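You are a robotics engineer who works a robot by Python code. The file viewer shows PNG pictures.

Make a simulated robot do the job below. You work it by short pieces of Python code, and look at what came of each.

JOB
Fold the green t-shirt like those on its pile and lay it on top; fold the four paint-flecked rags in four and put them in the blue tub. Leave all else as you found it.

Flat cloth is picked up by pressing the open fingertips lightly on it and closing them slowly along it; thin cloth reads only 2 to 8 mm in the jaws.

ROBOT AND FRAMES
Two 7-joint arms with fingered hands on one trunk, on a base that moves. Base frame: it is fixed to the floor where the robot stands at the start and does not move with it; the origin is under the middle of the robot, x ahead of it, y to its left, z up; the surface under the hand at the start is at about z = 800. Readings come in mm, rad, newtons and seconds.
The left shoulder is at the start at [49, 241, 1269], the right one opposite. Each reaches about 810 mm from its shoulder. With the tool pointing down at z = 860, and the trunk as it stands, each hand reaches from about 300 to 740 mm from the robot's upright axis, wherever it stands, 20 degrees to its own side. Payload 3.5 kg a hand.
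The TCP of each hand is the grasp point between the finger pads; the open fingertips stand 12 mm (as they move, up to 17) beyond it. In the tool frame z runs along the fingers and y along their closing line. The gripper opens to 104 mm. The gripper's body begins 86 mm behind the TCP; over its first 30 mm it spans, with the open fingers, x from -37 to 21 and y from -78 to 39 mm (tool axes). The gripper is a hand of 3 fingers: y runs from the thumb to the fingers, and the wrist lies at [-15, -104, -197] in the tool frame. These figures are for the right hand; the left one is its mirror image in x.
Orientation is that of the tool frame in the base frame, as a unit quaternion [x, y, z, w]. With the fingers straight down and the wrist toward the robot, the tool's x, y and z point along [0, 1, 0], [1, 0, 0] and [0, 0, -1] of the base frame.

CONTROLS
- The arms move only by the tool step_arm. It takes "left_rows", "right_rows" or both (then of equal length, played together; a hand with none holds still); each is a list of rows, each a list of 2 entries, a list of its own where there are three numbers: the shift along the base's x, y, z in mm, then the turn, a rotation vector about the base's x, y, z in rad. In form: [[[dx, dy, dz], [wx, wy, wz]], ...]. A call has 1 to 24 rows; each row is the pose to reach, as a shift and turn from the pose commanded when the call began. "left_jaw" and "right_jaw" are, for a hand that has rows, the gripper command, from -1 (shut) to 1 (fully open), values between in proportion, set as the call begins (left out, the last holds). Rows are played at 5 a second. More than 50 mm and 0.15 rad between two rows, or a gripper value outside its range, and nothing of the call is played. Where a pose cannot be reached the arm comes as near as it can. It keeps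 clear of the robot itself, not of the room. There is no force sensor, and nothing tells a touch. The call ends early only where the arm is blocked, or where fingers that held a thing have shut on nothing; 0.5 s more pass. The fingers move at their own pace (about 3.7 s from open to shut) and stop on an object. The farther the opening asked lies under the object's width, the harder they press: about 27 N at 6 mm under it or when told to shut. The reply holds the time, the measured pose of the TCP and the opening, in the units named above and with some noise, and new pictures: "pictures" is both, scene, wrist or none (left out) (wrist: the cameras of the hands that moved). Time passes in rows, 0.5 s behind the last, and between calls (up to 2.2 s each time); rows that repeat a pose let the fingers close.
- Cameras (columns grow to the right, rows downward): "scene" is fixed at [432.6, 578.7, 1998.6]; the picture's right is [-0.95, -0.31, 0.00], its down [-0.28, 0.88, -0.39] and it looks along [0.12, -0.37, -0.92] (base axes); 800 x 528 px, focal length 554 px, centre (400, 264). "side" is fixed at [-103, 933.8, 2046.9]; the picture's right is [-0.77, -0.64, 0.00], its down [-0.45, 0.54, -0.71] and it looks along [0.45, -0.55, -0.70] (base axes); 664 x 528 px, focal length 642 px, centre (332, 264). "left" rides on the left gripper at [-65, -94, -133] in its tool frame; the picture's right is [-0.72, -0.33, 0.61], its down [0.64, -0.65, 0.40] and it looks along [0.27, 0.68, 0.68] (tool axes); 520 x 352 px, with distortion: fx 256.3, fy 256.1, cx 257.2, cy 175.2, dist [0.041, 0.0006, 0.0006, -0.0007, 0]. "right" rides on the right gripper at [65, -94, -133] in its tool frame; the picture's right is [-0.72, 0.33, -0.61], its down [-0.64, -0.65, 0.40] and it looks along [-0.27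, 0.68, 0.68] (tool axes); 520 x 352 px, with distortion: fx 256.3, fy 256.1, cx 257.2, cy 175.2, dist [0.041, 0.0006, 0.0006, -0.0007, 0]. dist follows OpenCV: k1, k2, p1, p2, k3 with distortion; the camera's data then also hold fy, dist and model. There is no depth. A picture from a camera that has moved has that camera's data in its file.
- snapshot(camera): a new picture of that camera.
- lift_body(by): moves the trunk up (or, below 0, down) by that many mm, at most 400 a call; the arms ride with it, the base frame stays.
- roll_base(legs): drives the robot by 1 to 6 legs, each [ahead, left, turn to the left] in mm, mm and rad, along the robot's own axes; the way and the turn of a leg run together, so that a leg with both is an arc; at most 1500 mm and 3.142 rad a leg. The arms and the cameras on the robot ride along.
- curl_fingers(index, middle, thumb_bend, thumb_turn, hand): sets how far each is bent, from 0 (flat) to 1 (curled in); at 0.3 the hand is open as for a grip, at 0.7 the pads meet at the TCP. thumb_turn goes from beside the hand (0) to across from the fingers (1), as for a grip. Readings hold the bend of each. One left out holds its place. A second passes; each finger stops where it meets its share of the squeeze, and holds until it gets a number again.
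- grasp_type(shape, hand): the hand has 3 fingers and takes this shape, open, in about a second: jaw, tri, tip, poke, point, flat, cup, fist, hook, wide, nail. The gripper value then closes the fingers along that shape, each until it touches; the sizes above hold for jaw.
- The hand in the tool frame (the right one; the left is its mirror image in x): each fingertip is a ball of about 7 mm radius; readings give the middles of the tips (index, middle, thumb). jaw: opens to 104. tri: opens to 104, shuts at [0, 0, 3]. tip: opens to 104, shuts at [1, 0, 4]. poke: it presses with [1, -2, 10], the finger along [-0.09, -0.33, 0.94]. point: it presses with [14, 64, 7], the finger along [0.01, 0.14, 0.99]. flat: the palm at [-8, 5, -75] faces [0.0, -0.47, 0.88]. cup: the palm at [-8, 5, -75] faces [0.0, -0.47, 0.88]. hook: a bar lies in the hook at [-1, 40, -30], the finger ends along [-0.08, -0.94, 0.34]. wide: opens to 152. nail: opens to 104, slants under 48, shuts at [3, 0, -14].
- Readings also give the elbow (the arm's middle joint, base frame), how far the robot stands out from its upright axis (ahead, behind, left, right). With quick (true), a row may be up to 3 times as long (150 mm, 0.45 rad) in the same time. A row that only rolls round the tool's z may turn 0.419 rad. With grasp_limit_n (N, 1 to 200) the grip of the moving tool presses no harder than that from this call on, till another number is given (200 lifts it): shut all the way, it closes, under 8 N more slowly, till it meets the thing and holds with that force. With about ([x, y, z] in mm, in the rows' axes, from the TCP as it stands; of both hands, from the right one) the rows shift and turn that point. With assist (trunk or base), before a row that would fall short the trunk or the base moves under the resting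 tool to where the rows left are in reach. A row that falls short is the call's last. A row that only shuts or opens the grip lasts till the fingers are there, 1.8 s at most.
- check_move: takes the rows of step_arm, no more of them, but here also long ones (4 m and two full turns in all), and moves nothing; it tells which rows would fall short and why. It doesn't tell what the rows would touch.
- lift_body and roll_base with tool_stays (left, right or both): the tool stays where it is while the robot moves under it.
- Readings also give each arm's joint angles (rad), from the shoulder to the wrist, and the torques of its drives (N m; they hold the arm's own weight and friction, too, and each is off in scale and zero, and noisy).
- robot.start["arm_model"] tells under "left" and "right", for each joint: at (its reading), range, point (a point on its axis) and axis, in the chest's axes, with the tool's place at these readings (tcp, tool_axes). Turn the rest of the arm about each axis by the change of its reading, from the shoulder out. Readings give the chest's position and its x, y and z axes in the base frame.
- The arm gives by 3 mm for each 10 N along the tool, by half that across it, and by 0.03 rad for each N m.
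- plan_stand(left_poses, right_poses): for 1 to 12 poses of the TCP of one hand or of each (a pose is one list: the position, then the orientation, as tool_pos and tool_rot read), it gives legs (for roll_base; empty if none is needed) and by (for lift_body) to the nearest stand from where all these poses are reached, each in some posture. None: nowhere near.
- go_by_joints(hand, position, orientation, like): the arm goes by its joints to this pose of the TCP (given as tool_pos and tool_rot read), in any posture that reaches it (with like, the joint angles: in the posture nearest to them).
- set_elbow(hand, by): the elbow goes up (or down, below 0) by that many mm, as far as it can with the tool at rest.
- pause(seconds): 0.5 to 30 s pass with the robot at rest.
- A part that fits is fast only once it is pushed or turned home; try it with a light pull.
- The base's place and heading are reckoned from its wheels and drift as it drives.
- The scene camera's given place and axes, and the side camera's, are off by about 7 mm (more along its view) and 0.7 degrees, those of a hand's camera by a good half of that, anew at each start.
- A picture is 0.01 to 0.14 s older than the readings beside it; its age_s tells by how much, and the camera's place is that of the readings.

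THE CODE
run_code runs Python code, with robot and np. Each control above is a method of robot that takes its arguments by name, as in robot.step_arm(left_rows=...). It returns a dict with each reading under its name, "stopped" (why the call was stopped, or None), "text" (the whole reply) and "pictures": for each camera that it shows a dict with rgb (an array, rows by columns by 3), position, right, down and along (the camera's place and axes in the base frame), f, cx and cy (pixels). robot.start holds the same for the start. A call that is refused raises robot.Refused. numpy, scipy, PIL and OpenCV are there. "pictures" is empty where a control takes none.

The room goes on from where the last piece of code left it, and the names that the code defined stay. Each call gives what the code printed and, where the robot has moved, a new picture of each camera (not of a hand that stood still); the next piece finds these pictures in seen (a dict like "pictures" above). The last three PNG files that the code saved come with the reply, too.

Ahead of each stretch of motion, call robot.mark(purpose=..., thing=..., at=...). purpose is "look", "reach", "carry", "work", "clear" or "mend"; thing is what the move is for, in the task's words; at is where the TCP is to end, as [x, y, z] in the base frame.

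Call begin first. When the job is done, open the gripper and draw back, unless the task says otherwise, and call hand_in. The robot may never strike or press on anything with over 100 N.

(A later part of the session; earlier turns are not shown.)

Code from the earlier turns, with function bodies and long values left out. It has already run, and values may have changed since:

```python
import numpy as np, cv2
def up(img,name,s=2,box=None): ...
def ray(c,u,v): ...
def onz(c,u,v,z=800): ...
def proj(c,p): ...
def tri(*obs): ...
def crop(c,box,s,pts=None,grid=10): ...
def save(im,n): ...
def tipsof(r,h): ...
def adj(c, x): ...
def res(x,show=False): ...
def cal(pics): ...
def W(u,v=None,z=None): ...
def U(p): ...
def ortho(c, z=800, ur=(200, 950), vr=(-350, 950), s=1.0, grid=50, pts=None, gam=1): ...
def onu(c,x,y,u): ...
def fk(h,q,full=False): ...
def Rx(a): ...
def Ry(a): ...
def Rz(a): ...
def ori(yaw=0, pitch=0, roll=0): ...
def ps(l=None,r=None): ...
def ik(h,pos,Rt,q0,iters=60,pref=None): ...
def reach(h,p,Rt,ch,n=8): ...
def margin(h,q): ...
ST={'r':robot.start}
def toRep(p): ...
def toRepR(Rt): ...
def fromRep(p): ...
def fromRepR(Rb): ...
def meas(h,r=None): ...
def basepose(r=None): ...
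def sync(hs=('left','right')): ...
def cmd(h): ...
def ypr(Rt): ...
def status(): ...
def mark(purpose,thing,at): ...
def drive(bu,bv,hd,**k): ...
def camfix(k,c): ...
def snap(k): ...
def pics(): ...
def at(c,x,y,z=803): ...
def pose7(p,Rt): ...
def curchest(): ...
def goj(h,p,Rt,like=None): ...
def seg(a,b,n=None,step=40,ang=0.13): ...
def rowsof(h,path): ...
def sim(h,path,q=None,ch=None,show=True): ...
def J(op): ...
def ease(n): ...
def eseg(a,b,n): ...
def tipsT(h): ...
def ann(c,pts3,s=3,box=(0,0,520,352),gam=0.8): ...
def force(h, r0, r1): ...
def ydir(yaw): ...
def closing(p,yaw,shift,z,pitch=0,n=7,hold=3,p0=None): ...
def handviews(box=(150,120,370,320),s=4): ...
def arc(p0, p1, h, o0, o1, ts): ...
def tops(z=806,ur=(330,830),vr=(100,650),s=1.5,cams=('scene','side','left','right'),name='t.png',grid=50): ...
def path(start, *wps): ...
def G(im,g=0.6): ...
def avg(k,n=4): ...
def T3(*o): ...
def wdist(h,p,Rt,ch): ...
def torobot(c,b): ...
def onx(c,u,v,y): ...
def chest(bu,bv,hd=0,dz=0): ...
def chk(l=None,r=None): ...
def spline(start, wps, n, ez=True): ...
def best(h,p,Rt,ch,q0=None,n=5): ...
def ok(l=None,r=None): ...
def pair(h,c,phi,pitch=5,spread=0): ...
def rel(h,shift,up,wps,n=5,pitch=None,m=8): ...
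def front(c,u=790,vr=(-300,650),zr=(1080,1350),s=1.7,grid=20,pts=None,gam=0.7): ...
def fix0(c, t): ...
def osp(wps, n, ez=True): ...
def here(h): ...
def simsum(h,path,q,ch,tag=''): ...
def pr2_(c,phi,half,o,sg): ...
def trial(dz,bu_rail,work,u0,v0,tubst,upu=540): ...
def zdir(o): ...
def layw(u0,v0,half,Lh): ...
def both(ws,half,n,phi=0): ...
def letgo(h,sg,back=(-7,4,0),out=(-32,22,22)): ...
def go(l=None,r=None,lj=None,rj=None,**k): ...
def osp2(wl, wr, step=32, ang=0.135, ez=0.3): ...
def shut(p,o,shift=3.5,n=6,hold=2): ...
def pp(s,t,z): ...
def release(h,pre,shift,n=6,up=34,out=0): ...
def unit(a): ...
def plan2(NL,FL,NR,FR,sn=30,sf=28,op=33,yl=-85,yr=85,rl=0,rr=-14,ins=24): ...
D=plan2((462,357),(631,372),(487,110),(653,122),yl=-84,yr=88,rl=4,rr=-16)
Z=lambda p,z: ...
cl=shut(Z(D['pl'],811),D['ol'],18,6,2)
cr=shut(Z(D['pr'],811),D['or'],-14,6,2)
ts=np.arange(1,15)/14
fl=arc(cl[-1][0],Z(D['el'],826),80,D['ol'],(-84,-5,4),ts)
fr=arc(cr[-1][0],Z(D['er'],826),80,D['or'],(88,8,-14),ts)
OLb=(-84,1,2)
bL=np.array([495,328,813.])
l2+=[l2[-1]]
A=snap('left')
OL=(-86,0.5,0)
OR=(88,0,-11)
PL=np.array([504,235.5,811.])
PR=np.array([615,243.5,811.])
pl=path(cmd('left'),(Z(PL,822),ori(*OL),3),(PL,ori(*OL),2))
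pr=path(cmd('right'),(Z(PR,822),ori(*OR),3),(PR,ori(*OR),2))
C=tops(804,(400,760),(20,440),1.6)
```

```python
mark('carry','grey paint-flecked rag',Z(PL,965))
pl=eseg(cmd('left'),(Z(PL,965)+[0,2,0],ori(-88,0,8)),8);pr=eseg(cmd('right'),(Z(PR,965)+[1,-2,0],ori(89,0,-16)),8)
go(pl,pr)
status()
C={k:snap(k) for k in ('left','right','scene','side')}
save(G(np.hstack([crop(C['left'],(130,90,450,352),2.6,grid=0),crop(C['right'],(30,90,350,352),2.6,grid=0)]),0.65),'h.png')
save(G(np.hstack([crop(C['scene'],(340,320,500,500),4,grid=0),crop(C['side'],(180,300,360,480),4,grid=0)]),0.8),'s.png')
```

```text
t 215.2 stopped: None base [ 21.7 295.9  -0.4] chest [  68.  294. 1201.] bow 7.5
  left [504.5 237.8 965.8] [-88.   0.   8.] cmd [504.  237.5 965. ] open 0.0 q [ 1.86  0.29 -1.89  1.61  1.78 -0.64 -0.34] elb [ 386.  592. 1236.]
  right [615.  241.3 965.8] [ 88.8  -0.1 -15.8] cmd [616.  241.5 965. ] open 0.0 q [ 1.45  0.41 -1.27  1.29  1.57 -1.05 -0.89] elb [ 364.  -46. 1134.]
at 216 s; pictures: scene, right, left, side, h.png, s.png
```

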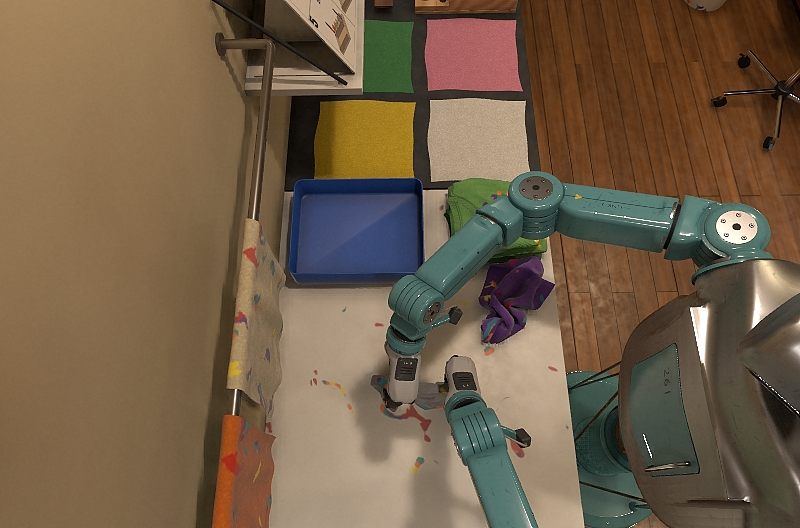

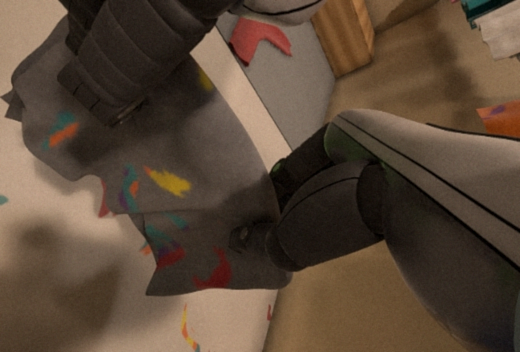

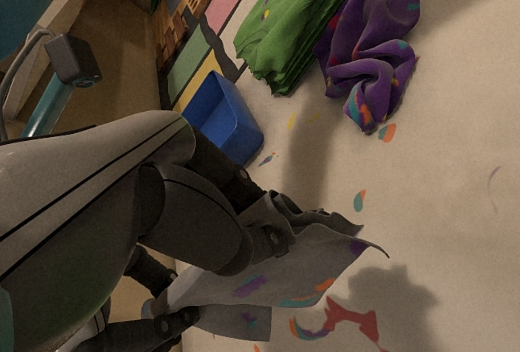

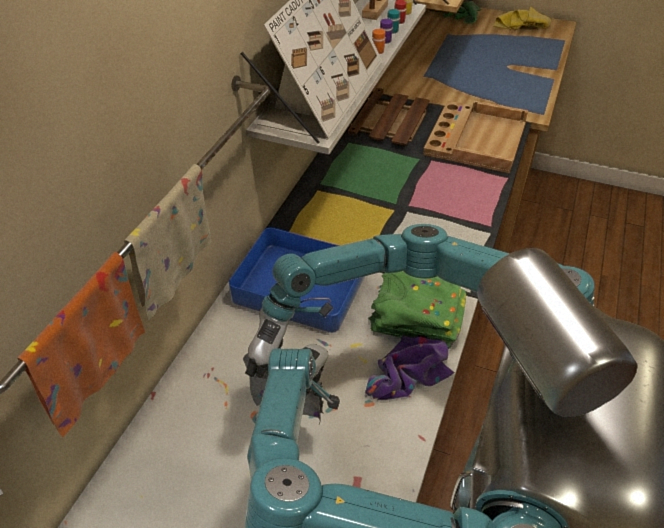

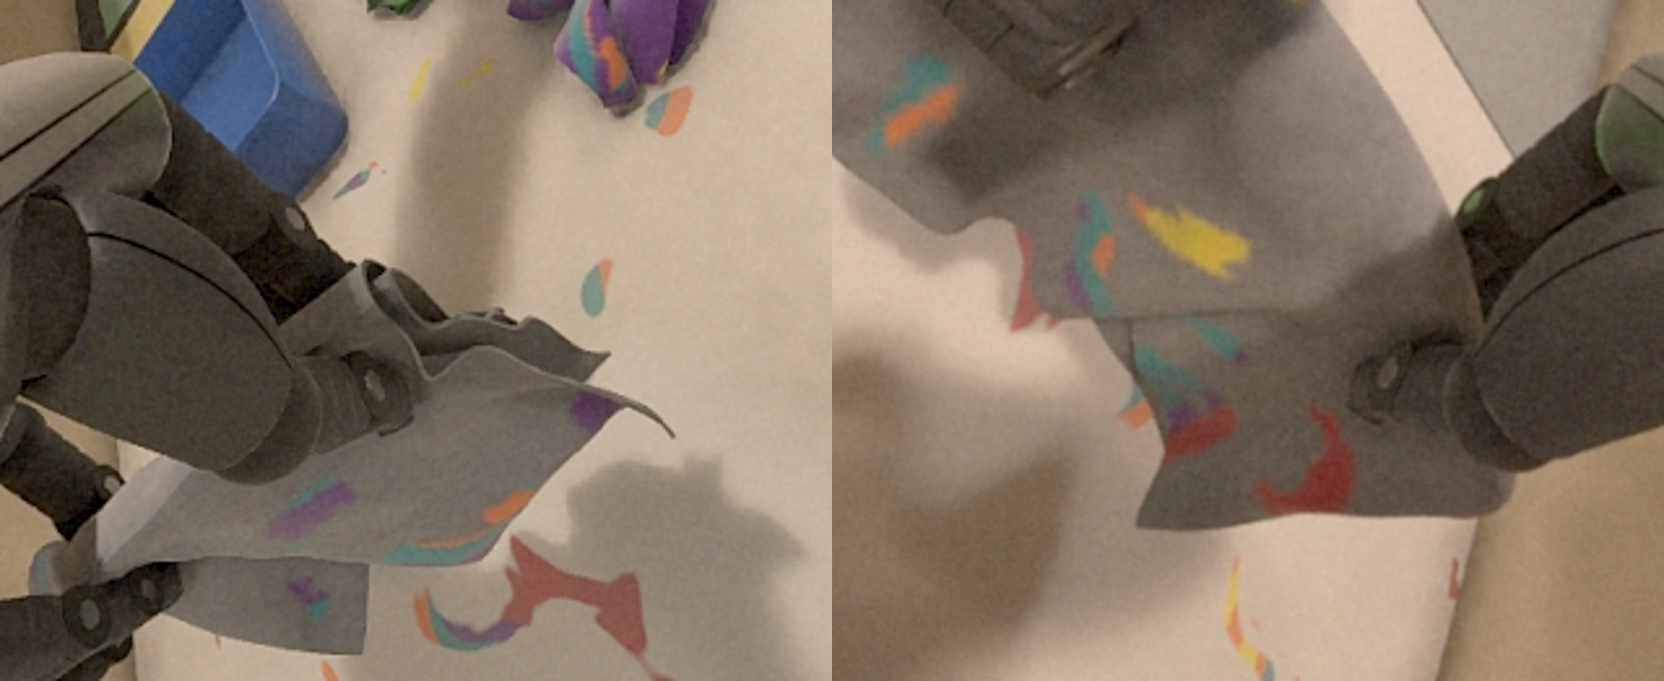

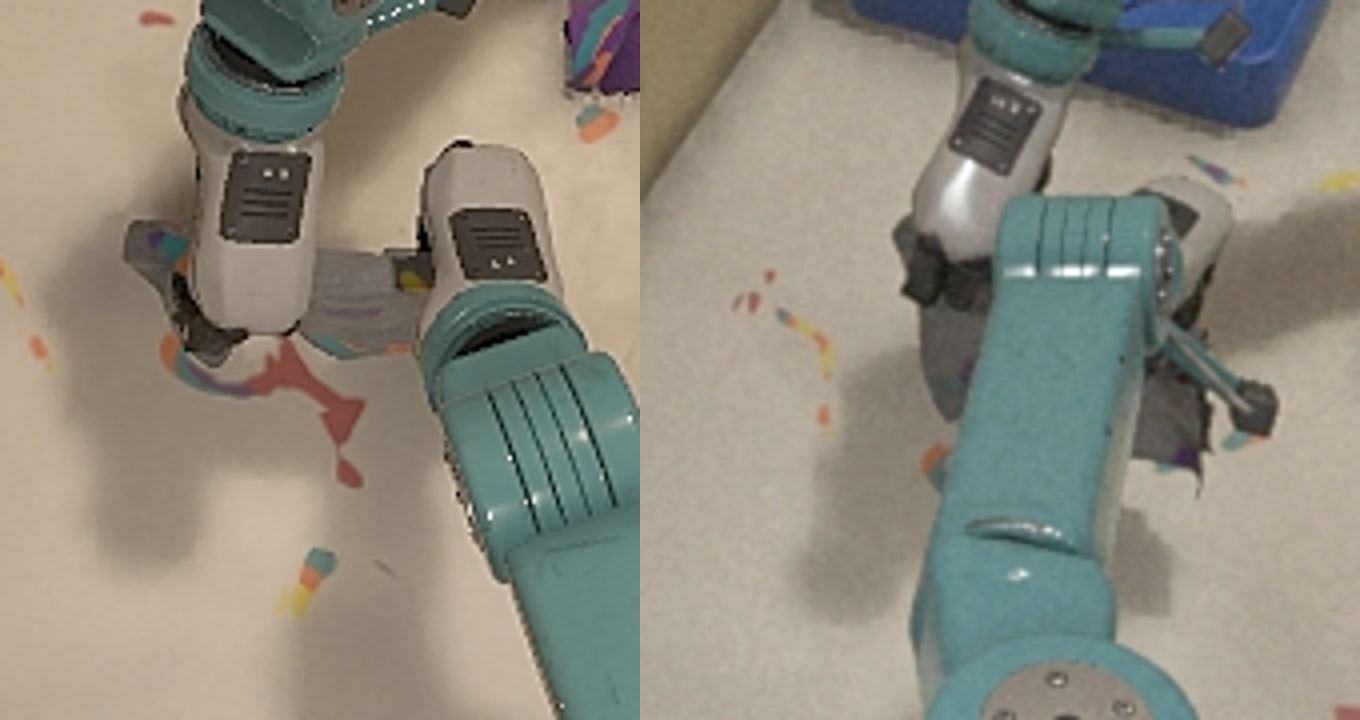

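```python
print('low corner',T3((C['left'],389.5,258),(C['side'],320,423)))
S=avg('scene',4);Sd=avg('side',4)
save(np.hstack([ortho(S,868,(520,880),(-300,10),2,20,gam=0.7),ortho(Sd,868,(520,880),(-300,10),2,20,gam=0.7)]),'t.png')
save(np.hstack([ortho(S,803,(520,880),(-300,10),2,20,gam=0.6),ortho(Sd,803,(520,880),(-300,10),2,20,gam=0.6)]),'t2.png')
def layp(u1,u2,v0,sg,zf=803,Lh=88,rl=14,rr=-22,drag=12):
    # v0: where the trailing edge is to lie; sg: direction of the lay
    W_=[(v0+sg*14,zf+Lh+12,0),(v0+sg*32,zf+Lh-14,3),(v0+sg*62,zf+48,10),(v0+sg*(Lh-8),zf+22,16)]
    wl=[([u1,v,z],(-88,sg*p,rl)) for v,z,p in W_];wr=[([u2,v,z],(88,-sg*p,rr)) for v,z,p in W_]
    return wl,wr
for st in ((45,-70,0),(45,-50,0),(45,-70,6),(45,-90,6)):
  for v0,sg in ((-252,1),(-45,-1)):
    ch=chest(*st,-70)
    wl,wr=layp(600,715,v0,sg)
    wl=[([527,st[1]-58,965],(-88+st[2],0,8))]+wl;wr=[([639,st[1]-54,965],(88+st[2],0,-16))]+wr
    pl,pr=osp2(wl,wr)
    q={h:np.array(ST['r'][h+'_joint angles']) for h in ('left','right')}
    simsum('left',pl,q['left'],ch,str(st)+str(sg));simsum('right',pr,q['right'],ch,str(st)+str(sg))
    print('   right wrist',[tuple((p+R@np.array([-15,-104,-197])).round()) for p,R in pr[::2]])
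```

```text
low corner (array([464.5, 276.5, 905.9]), [1.6, 1.6])
(45, -70, 0)1 left err 0 margin 0.21 at 5 / 10 [ 1.59 -0.2  -1.82  0.83  1.84 -0.66 -0.7 ] end [ 1.28  0.13 -1.62  1.03  1.94 -0.44 -1.13] elbow zmin [ 388.  181. 1074.]
(45, -70, 0)1 right err 0 margin 0.51 at 9 / 10 [ 1.36  0.11 -1.37  0.57  1.48 -0.91 -1.35] end [ 1.36  0.11 -1.37  0.57  1.48 -0.91 -1.35] elbow zmin [ 399. -315. 1101.]
   right wrist [(np.float64(608.0), np.float64(-260.0), np.float64(1155.0)), (np.float64(634.0), np.float64(-314.0), np.float64(1136.0)), (np.float64(650.0), np.float64(-338.0), np.float64(1105.0)), (np.float64(652.0), np.float64(-310.0), np.float64(1070.0)), (np.float64(653.0), np.float64(-243.0), np.float64(1048.0))]
(45, -70, 0)-1 left err 0 margin 0.33 at 7 / 8 [ 1.59 -0.07 -2.01  0.96  1.74 -0.72 -0.63] end [ 1.59 -0.07 -2.01  0.96  1.74 -0.72 -0.63] elbow zmin [ 408.  124. 1151.]
(45, -70, 0)-1 right err 0 margin 0.28 at 7 / 8 [ 1.22  0.06 -0.93  0.32  1.91 -0.92 -1.94] end [ 1.22  0.06 -0.93  0.32  1.91 -0.92 -1.94] elbow zmin [ 388. -323. 1074.]
   right wrist [(np.float64(613.0), np.float64(-199.0), np.float64(1149.0)), (np.float64(644.0), np.float64(-165.0), np.float64(1117.0)), (np.float64(651.0), np.float64(-180.0), np.float64(1068.0)), (np.float64(650.0), np.float64(-251.0), np.float64(1007.0))]
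(45, -50, 0)1 left err 0 margin 0.13 at 6 / 11 [ 1.56 -0.27 -1.8   0.71  1.86 -0.68 -0.76] end [ 1.28  0.06 -1.62  0.97  1.94 -0.44 -1.12] elbow zmin [ 388.  181. 1073.]
(45, -50, 0)1 right err 0 margin 0.57 at 10 / 11 [ 1.35  0.17 -1.36  0.62  1.49 -0.92 -1.36] end [ 1.35  0.17 -1.36  0.62  1.49 -0.92 -1.36] elbow zmin [ 398. -313. 1100.]
   right wrist [(np.float64(607.0), np.float64(-241.0), np.float64(1156.0)), (np.float64(630.0), np.float64(-300.0), np.float64(1143.0)), (np.float64(647.0), np.float64(-333.0), np.float64(1117.0)), (np.float64(652.0), np.float64(-335.0), np.float64(1085.0)), (np.float64(652.0), np.float64(-271.0), np.float64(1059.0)), (np.float64(653.0), np.float64(-218.0), np.float64(1035.0))]
(45, -50, 0)-1 left err 0 margin 0.26 at 6 / 7 [ 1.56 -0.14 -2.    0.87  1.75 -0.75 -0.66] end [ 1.56 -0.14 -2.    0.87  1.75 -0.75 -0.66] elbow zmin [ 403.  123. 1146.]
(45, -50, 0)-1 right err 0 margin 0.32 at 6 / 7 [ 1.21  0.11 -0.93  0.35  1.93 -0.94 -1.94] end [ 1.21  0.11 -0.93  0.35  1.93 -0.94 -1.94] elbow zmin [ 387. -301. 1071.]
   right wrist [(np.float64(616.0), np.float64(-183.0), np.float64(1146.0)), (np.float64(649.0), np.float64(-161.0), np.float64(1105.0)), (np.float64(651.0), np.float64(-209.0), np.float64(1043.0)), (np.float64(650.0), np.float64(-275.0), np.float64(977.0))]
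(45, -70, 6)1 left err 5 margin 0.03 at 4 / 10 [ 1.51 -0.37 -1.57  0.63  1.68 -0.82 -0.83] end [ 1.19 -0.08 -1.4   0.8   1.82 -0.62 -1.27] elbow zmin [ 353.  153. 1056.]
(45, -70, 6)1 right err 0 margin 0.77 at 9 / 10 [ 1.32  0.37 -1.38  0.89  1.41 -0.9  -1.15] end [ 1.32  0.37 -1.38  0.89  1.41 -0.9  -1.15] elbow zmin [ 417. -355. 1096.]
   right wrist [(np.float64(617.0), np.float64(-263.0), np.float64(1155.0)), (np.float64(637.0), np.float64(-316.0), np.float64(1136.0)), (np.float64(650.0), np.float64(-338.0), np.float64(1105.0)), (np.float64(652.0), np.float64(-310.0), np.float64(1070.0)), (np.float64(653.0), np.float64(-243.0), np.float64(1048.0))]
(45, -70, 6)-1 left err 0 margin 0.14 at 7 / 8 [ 1.51 -0.26 -1.95  0.7   1.8  -0.8  -0.84] end [ 1.51 -0.26 -1.95  0.7   1.8  -0.8  -0.84] elbow zmin [ 374.  102. 1134.]
(45, -70, 6)-1 right err 0 margin 0.68 at 3 / 8 [ 1.38  0.28 -1.28  0.95  1.5  -0.86 -1.05] end [ 1.1   0.36 -0.99  0.77  1.88 -0.8  -1.69] elbow zmin [ 392. -360. 1046.]
   right wrist [(np.float64(621.0), np.float64(-203.0), np.float64(1149.0)), (np.float64(646.0), np.float64(-166.0), np.float64(1117.0)), (np.float64(651.0), np.float64(-180.0), np.float64(1068.0)), (np.float64(650.0), np.float64(-251.0), np.float64(1007.0))]
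(45, -90, 6)1 left err 0 margin 0.07 at 4 / 9 [ 1.56 -0.33 -1.75  0.67  1.89 -0.74 -0.87] end [ 1.25  0.   -1.55  0.88  2.   -0.55 -1.3 ] elbow zmin [ 360.  156. 1068.]
(45, -90, 6)1 right err 0 margin 0.72 at 8 / 9 [ 1.33  0.32 -1.39  0.86  1.4  -0.9  -1.12] end [ 1.33  0.32 -1.39  0.86  1.4  -0.9  -1.12] elbow zmin [ 420. -360. 1096.]
   right wrist [(np.float64(618.0), np.float64(-282.0), np.float64(1153.0)), (np.float64(641.0), np.float64(-327.0), np.float64(1128.0)), (np.float64(652.0), np.float64(-340.0), np.float64(1092.0)), (np.float64(652.0), np.float64(-278.0), np.float64(1061.0)), (np.float64(653.0), np.float64(-218.0), np.float64(1035.0))]
(45, -90, 6)-1 left err 0 margin 0.22 at 8 / 9 [ 1.54 -0.18 -1.96  0.81  1.79 -0.78 -0.8 ] end [ 1.54 -0.18 -1.96  0.81  1.79 -0.78 -0.8 ] elbow zmin [ 380.  106. 1139.]
(45, -90, 6)-1 right err 0 margin 0.61 at 4 / 9 [ 1.39  0.21 -1.28  0.88  1.49 -0.85 -1.05] end [ 1.1   0.32 -0.99  0.76  1.86 -0.78 -1.66] elbow zmin [ 395. -368. 1046.]
   right wrist [(np.float64(618.0), np.float64(-220.0), np.float64(1152.0)), (np.float64(642.0), np.float64(-174.0), np.float64(1127.0)), (np.float64(652.0), np.float64(-161.0), np.float64(1091.0)), (np.float64(651.0), np.float64(-222.0), np.float64(1033.0)), (np.float64(650.0), np.float64(-275.0), np.float64(977.0))]
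at 216 s; pictures: t.png, t2.png
```

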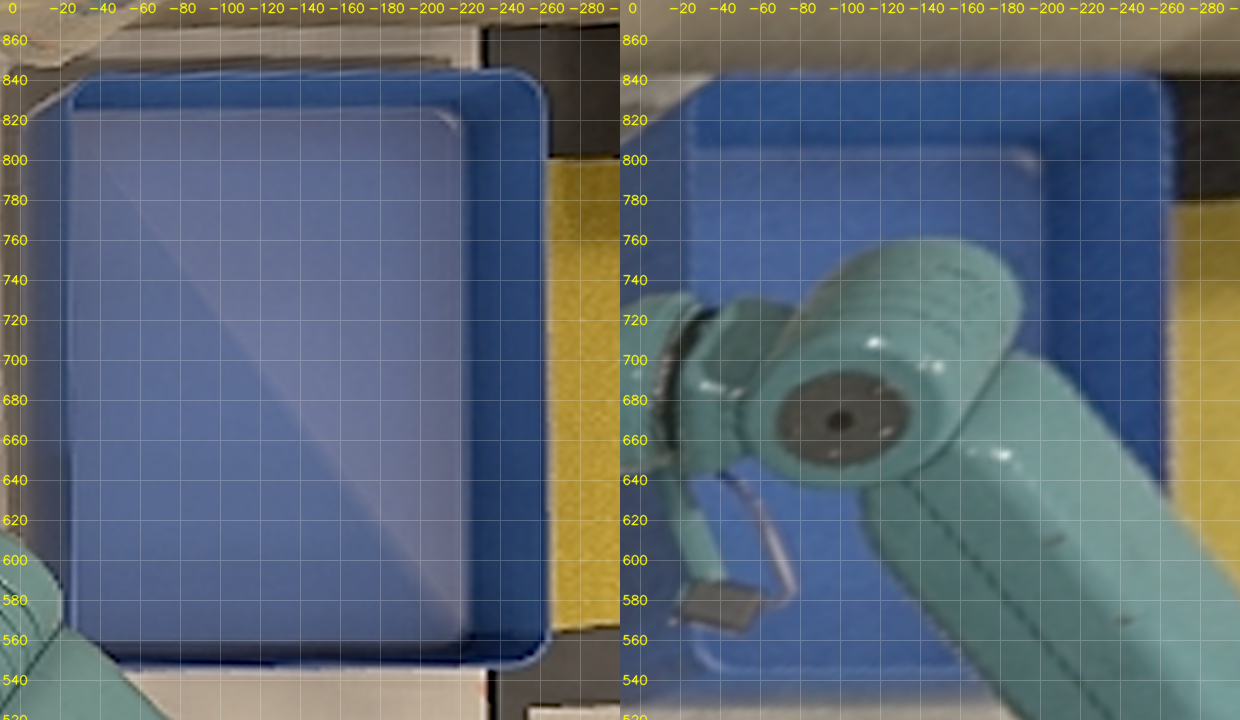

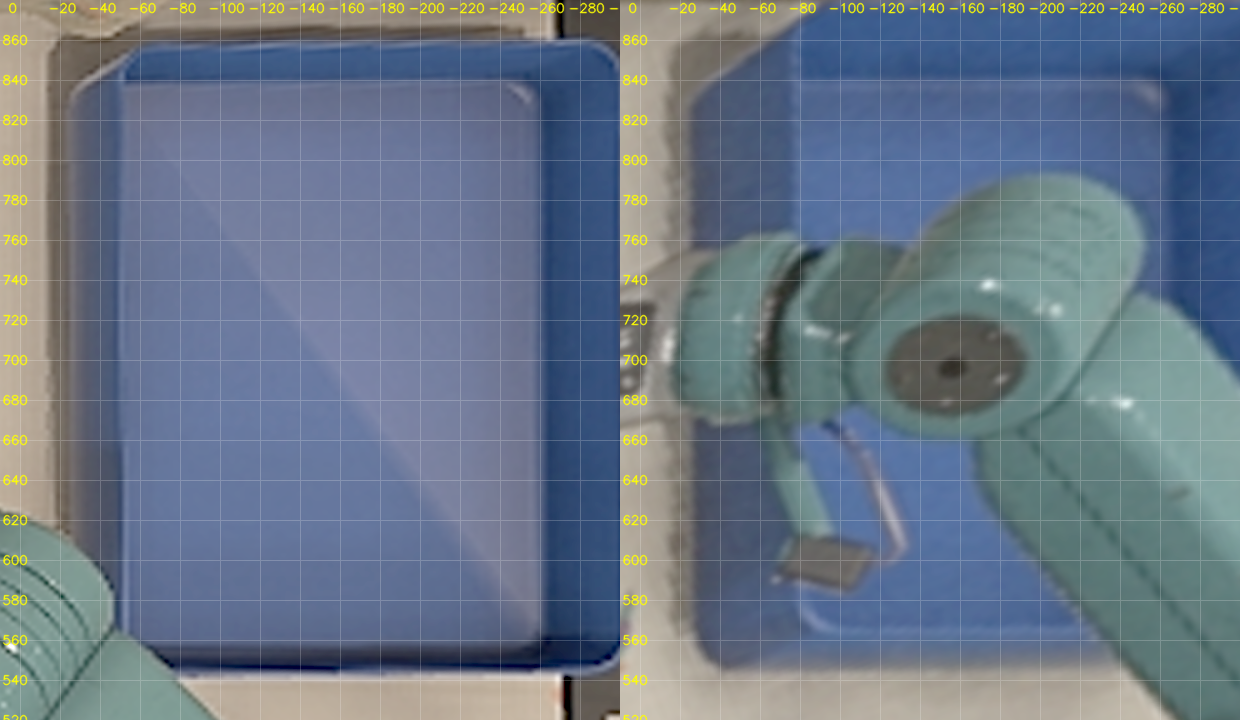

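```python
def shelfd(pr):
    out=[]
    for p,R in pr:
        w=p+R@np.array([-15,-104,-197]);d=np.array([max(0,665-w[0]),max(0,w[1]+283),max(0,1145-w[2],w[2]-1162)]);out.append(np.linalg.norm(d))
    return round(min(out))
def lay_in(ve,zf=803,u1=608,u2=724,rl=18,rr=-26,yl=-82,yr=86,v0=-78):
    W_=[(v0,897,4),(v0-16,872,8),(min(v0-36,max(ve+8,v0-42)),zf+40,11)]
    if ve<v0-70: W_.append((ve+28,zf+27,12))
    W_.append((ve,zf+22,12))
    return [([u1,v,z],(yl,-p,rl)) for v,z,p in W_],[([u2,v,z],(yr,p,rr)) for v,z,p in W_]
q={h:np.array(ST['r'][h+'_joint angles']) for h in ('left','right')}
for st in ((45,-70,0),(45,-90,0),(45,-110,0),(45,-110,3),(45,-130,3)):
    wl,wr=lay_in(-182)
    wl.append((np.array(wl[-1][0])+[0,-24,8],wl[-1][1]));wr.append((np.array(wr[-1][0])+[0,-24,8],wr[-1][1]))
    pl,pr=osp2(wl,wr);ch=chest(*st,-70)
    pl=[(np.array(wl[0][0],float),ori(*wl[0][1]))]*6+pl;pr=[(np.array(wr[0][0],float),ori(*wr[0][1]))]*6+pr
    simsum('left',pl,q['left'],ch,str(st));simsum('right',pr,q['right'],ch,str(st));print('   shelf',shelfd(pr))
```

```text
(45, -70, 0) left err 0 margin 0.08 at 10 / 11 [ 1.52 -0.32 -1.99  0.66  1.69 -0.69 -0.55] end [ 1.52 -0.32 -1.99  0.66  1.69 -0.69 -0.55] elbow zmin [ 384.   52. 1136.]
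(45, -70, 0) right err 0 margin 0.53 at 4 / 11 [ 1.35  0.13 -1.23  0.78  1.55 -0.77 -1.24] end [ 1.16  0.31 -0.96  0.63  1.85 -0.86 -1.82] elbow zmin [ 376. -361. 1058.]
   shelf 120
(45, -90, 0) left err 0 margin 0.17 at 10 / 11 [ 1.56 -0.23 -2.01  0.81  1.66 -0.66 -0.48] end [ 1.56 -0.23 -2.01  0.81  1.66 -0.66 -0.48] elbow zmin [ 396.   57. 1145.]
(45, -90, 0) right err 0 margin 0.47 at 5 / 11 [ 1.36  0.07 -1.23  0.72  1.54 -0.76 -1.24] end [ 1.16  0.28 -0.98  0.64  1.83 -0.84 -1.78] elbow zmin [ 378. -371. 1058.]
   shelf 120
(45, -110, 0) left err 0 margin 0.25 at 10 / 11 [ 1.59 -0.15 -2.03  0.92  1.63 -0.64 -0.43] end [ 1.59 -0.15 -2.03  0.92  1.63 -0.64 -0.43] elbow zmin [ 403.   59. 1151.]
(45, -110, 0) right err 0 margin 0.4 at 4 / 11 [ 1.37  0.   -1.23  0.64  1.54 -0.75 -1.25] end [ 1.16  0.24 -0.99  0.65  1.8  -0.81 -1.75] elbow zmin [ 379. -378. 1058.]
   shelf 120
(45, -110, 3) left err 0 margin 0.16 at 10 / 11 [ 1.55 -0.25 -2.    0.79  1.68 -0.67 -0.55] end [ 1.55 -0.25 -2.    0.79  1.68 -0.67 -0.55] elbow zmin [ 386.   50. 1142.]
(45, -110, 3) right err 0 margin 0.54 at 4 / 11 [ 1.35  0.13 -1.25  0.81  1.49 -0.74 -1.12] end [ 1.12  0.37 -1.01  0.8   1.8  -0.77 -1.66] elbow zmin [ 383. -400. 1050.]
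   shelf 120
(45, -130, 3) left err 0 margin 0.23 at 10 / 11 [ 1.57 -0.17 -2.01  0.9   1.65 -0.65 -0.5 ] end [ 1.57 -0.17 -2.01  0.9   1.65 -0.65 -0.5 ] elbow zmin [ 392.   52. 1149.]
(45, -130, 3) right err 0 margin 0.47 at 3 / 11 [ 1.36  0.07 -1.26  0.74  1.49 -0.73 -1.13] end [ 1.13  0.33 -1.02  0.79  1.77 -0.75 -1.62] elbow zmin [ 386. -407. 1050.]
   shelf 120
at 216 s; pictures: none, as the robot has not moved
```

```python
STAND=(45,-92,0)
def fromstand(p,o,st):
    b=basepose();d=b[2]-st[2]
    q_=Rz(d)@(np.array(p,float)-[st[0],st[1],0])+[b[0],b[1],0]
    return q_,(o[0]+d,o[1],o[2])
wl,wr=lay_in(-182)
mark('carry','grey paint-flecked rag',(608,-182,825))
pl,pr=osp2([here('left'),fromstand(*wl[0],STAND)],[here('right'),fromstand(*wr[0],STAND)],step=22)
print(len(pl),ok(pl,pr))
go(pl,pr)
r=drive(*STAND);status()
C={k:snap(k) for k in ('left','right','scene','side')}
tp=np.vstack([tipsT('left'),tipsT('right')])
save(G(np.hstack([crop(C['left'],(100,60,450,352),2.4,grid=0),crop(C['right'],(30,60,380,352),2.4,grid=0)]),0.65),'h.png')
save(G(np.hstack([crop(C['scene'],(280,170,460,340),4,pts=proj(C['scene'],np.array([W(*p) for p in tp])),grid=0),crop(C['side'],(220,190,400,360),4,pts=proj(C['side'],np.array([W(*p) for p in tp])),grid=0)]),0.8),'s.png')
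```

```text
6 True
t 220.0 stopped: None base [ 39.8 -99.9   0.1] chest [  88. -102. 1202.] bow 7.5
  left [605.7 -85.2 898. ] [-82.   -3.9  17.8] cmd [605.7 -85.2 898. ] open 0.0 q [ 1.77  0.33 -2.03  1.45  1.62 -0.51 -0.41] elb [ 402.  209. 1208.]
  right [719.2 -84.3 896.5] [ 85.9   4.  -25.9] cmd [719.2 -84.3 896.5] open 0.0 q [ 1.36  0.05 -1.25  0.68  1.57 -0.76 -1.25] elb [ 395. -330. 1107.]
at 221 s; pictures: scene, right, left, side, h.png, s.png
```

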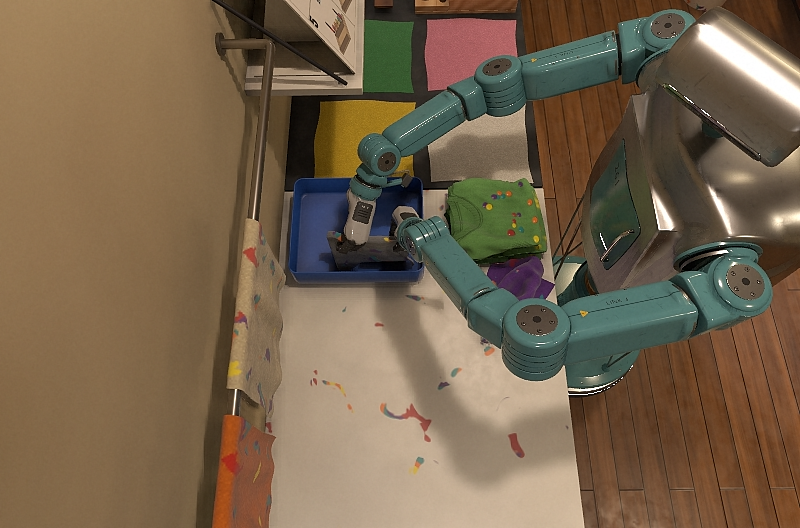

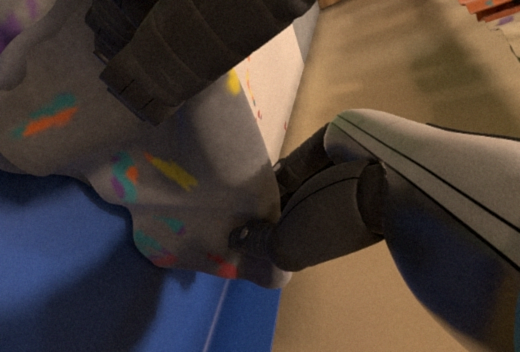

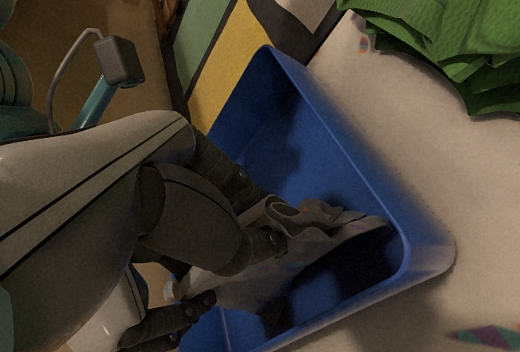

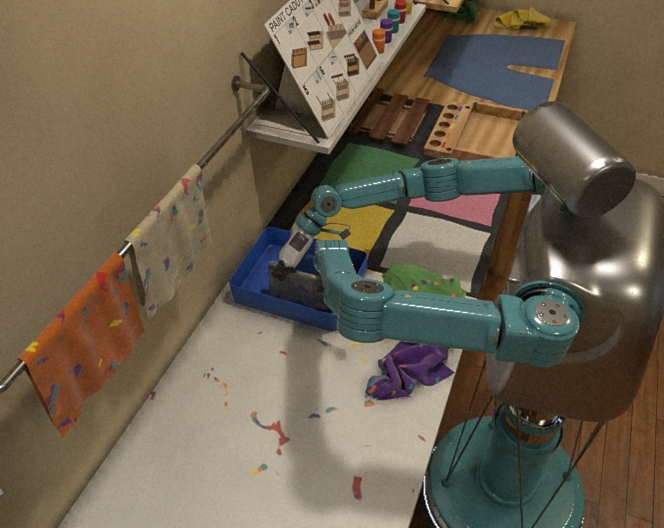

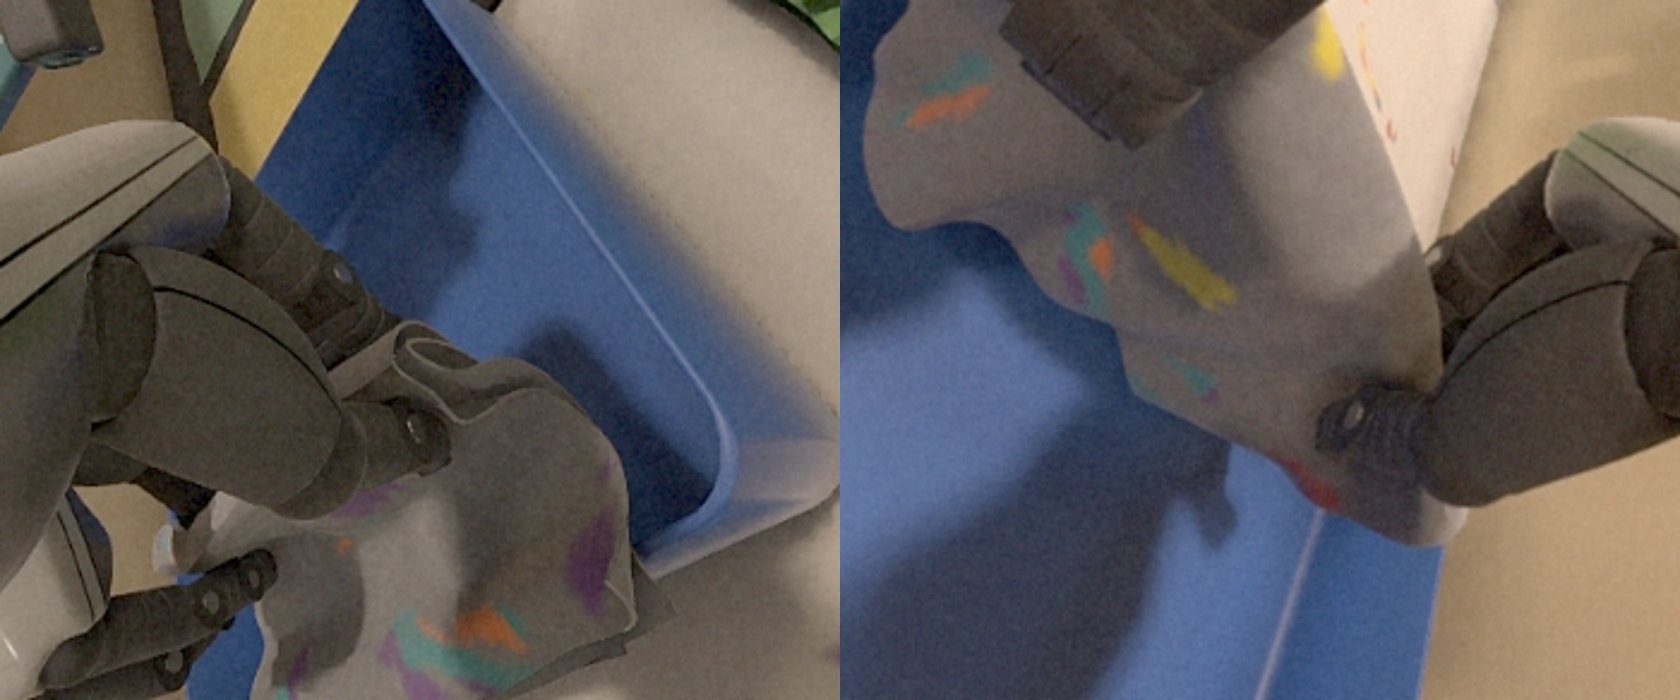

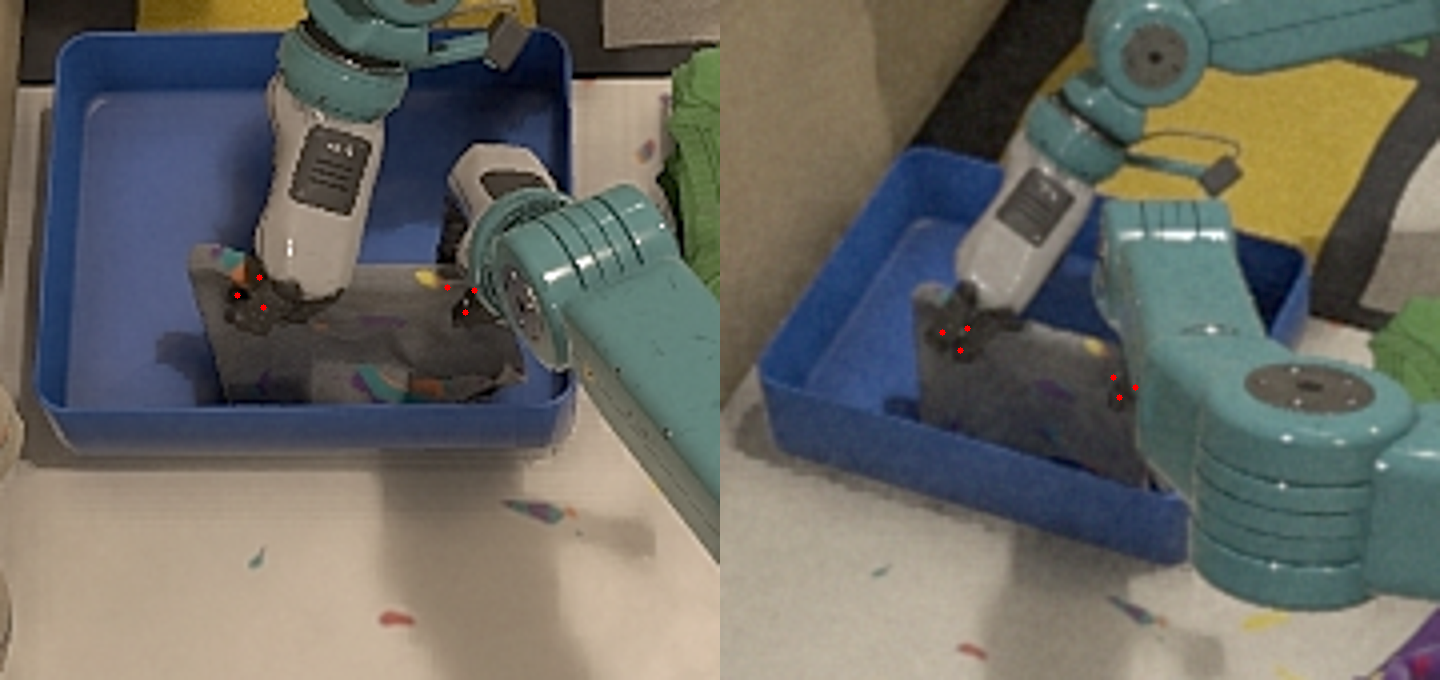

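```python
W_=[(-106,876,6),(-136,858,9),(-165,838,12),(-183,825,12)]
wl=[here('left')]+[([610,v,z],(-83,-p,16)) for v,z,p in W_];wr=[here('right')]+[([725,v,z],(87,p,-25)) for v,z,p in W_]
pl,pr=osp2(wl,wr,step=15)
print(len(pl),ok(pl,pr),shelfd(pr))
go(pl,pr);status()
C={k:snap(k) for k in ('left','right','scene','side')}
save(G(np.hstack([crop(C['left'],(100,60,450,352),2.4,grid=0),crop(C['right'],(30,60,380,352),2.4,grid=0)]),0.55),'h.png')
save(G(np.hstack([crop(C['scene'],(280,150,460,320),4,grid=0),crop(C['side'],(220,190,400,360),4,grid=0)]),0.7),'s.png')
```

```text
8 True 113
t 223.2 stopped: None base [  39.9 -100.4    0.1] chest [  87. -103. 1202.] bow 7.5
  left [ 610.7 -184.3  826.1] [-83.2 -11.9  16.1] cmd [ 610. -183.  825.] open 0.0 q [ 1.5  -0.11 -1.89  0.85  1.61 -0.71 -0.57] elb [ 397.   76. 1132.]
  right [ 724.3 -183.7  825.4] [ 86.9  11.8 -24.8] cmd [ 725. -183.  825.] open 0.0 q [ 1.25  0.06 -0.96  0.26  1.9  -0.89 -1.97] elb [ 386. -339. 1083.]
at 223 s; pictures: scene, right, left, side, h.png, s.png
```

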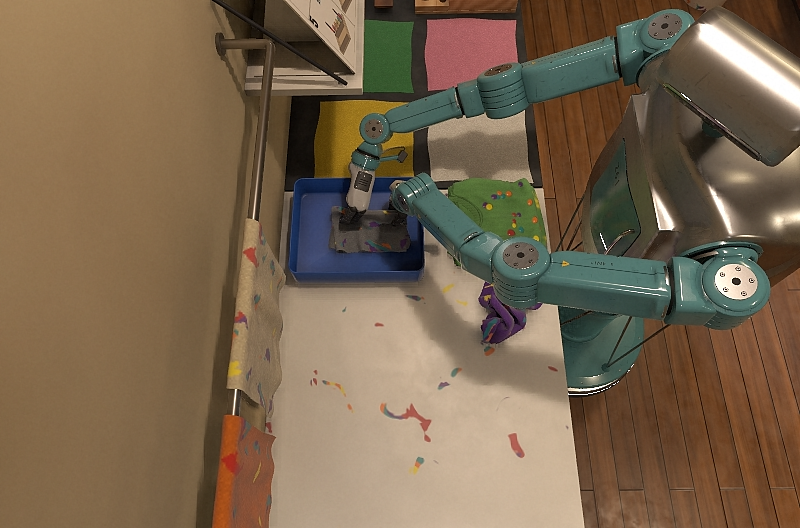

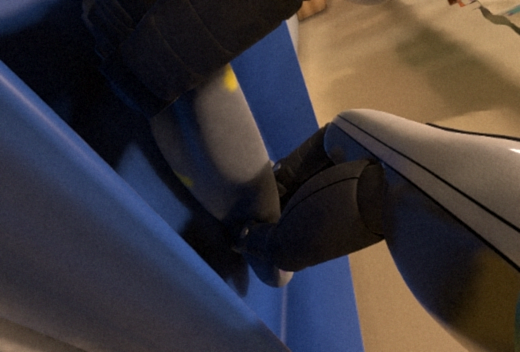

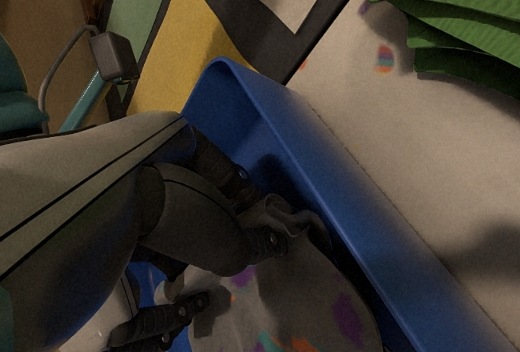

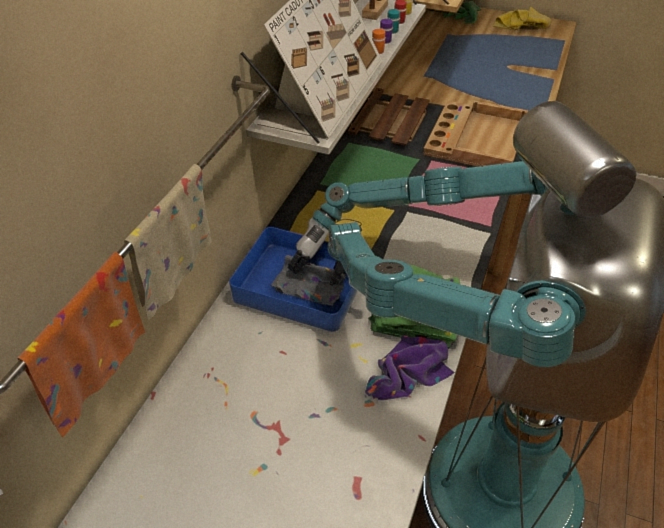

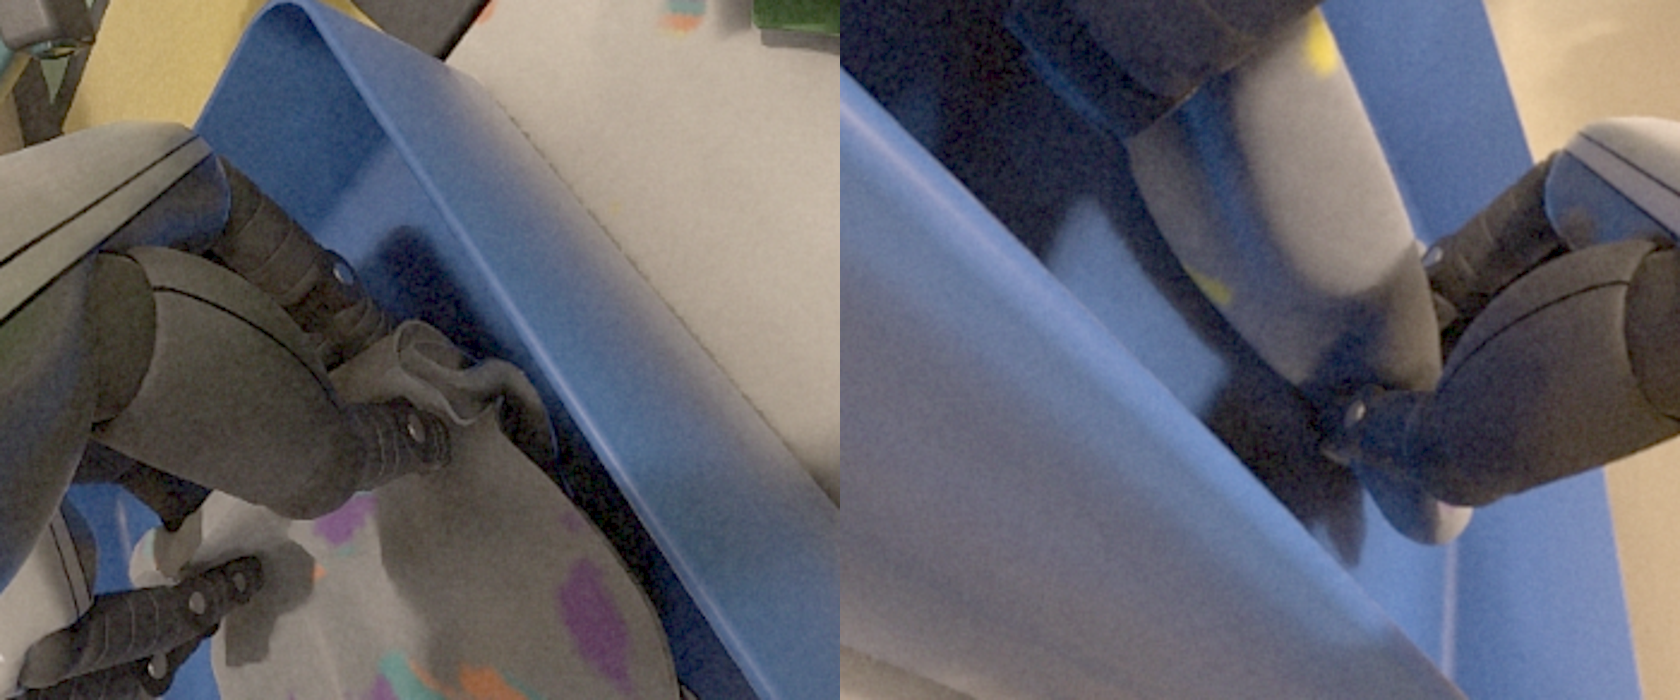

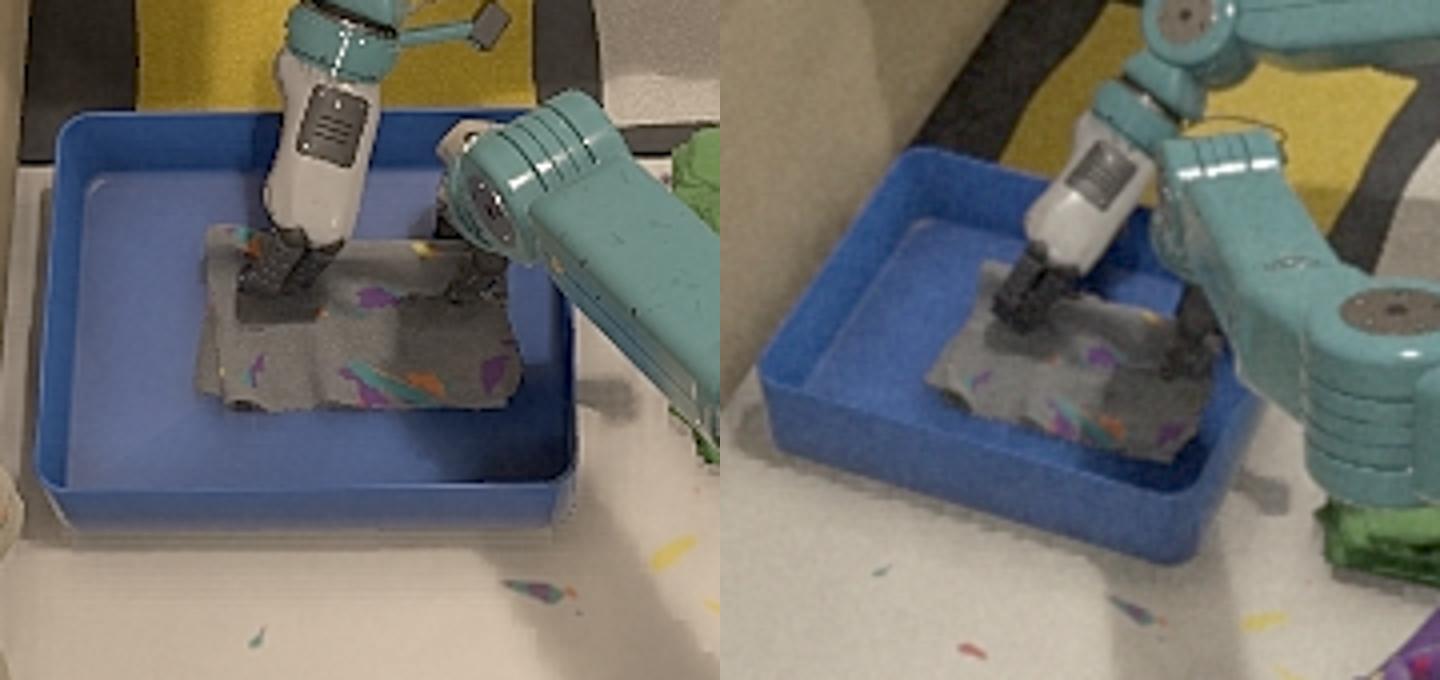

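```python
mark('clear','grey paint-flecked rag',(585,-185,935))
W1=[(0,-194,825,11),(0,-205,828,9)]
wl=[here('left')]+[([610+d,v,z],(-83,-p,16)) for d,v,z,p in W1];wr=[here('right')]+[([724+d,v,z],(87,p,-26)) for d,v,z,p in W1]
pl=osp(wl,6);pr=osp(wr,6)
W2=[(-1,-211,850,9),(-6,-211,885,9),(-30,-185,925,7)]
pl2,pr2=osp2([wl[-1]]+[([610+d,v,z],(-82,-p,16)) for d,v,z,p in W2],[wr[-1]]+[([724+d,v,z],(86,p,-26)) for d,v,z,p in W2],step=18)
print(ok(pl+pl2,pr+pr2),shelfd(pr+pr2))
go(pl+pl2,pr+pr2,28,28);status()
C={k:snap(k) for k in ('left','right','scene','side')}
save(G(np.hstack([crop(C['left'],(100,60,450,352),2.4,grid=0),crop(C['right'],(30,60,380,352),2.4,grid=0)]),0.55),'h.png')
save(G(np.hstack([crop(C['scene'],(280,150,460,320),4,grid=0),crop(C['side'],(220,190,400,360),4,grid=0)]),0.7),'s.png')
```

```text
True 73
t 226.7 stopped: None base [  39.9 -100.4    0.1] chest [  88. -103. 1202.] bow 7.5
  left [ 580.4 -186.3  925.3] [-82.2  -7.   16. ] cmd [ 580. -185.  925.] open 29.4 q [ 1.54  0.1  -1.57  1.31  1.29 -0.94 -0.28] elb [ 406.  138. 1151.]
  right [ 694.2 -185.5  925.2] [ 86.    7.1 -26. ] cmd [ 694. -185.  925.] open 29.1 q [ 1.29  0.44 -1.17  1.16  1.57 -0.82 -1.16] elb [ 372. -449. 1096.]
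at 227 s; pictures: scene, right, left, side, h.png, s.png
```

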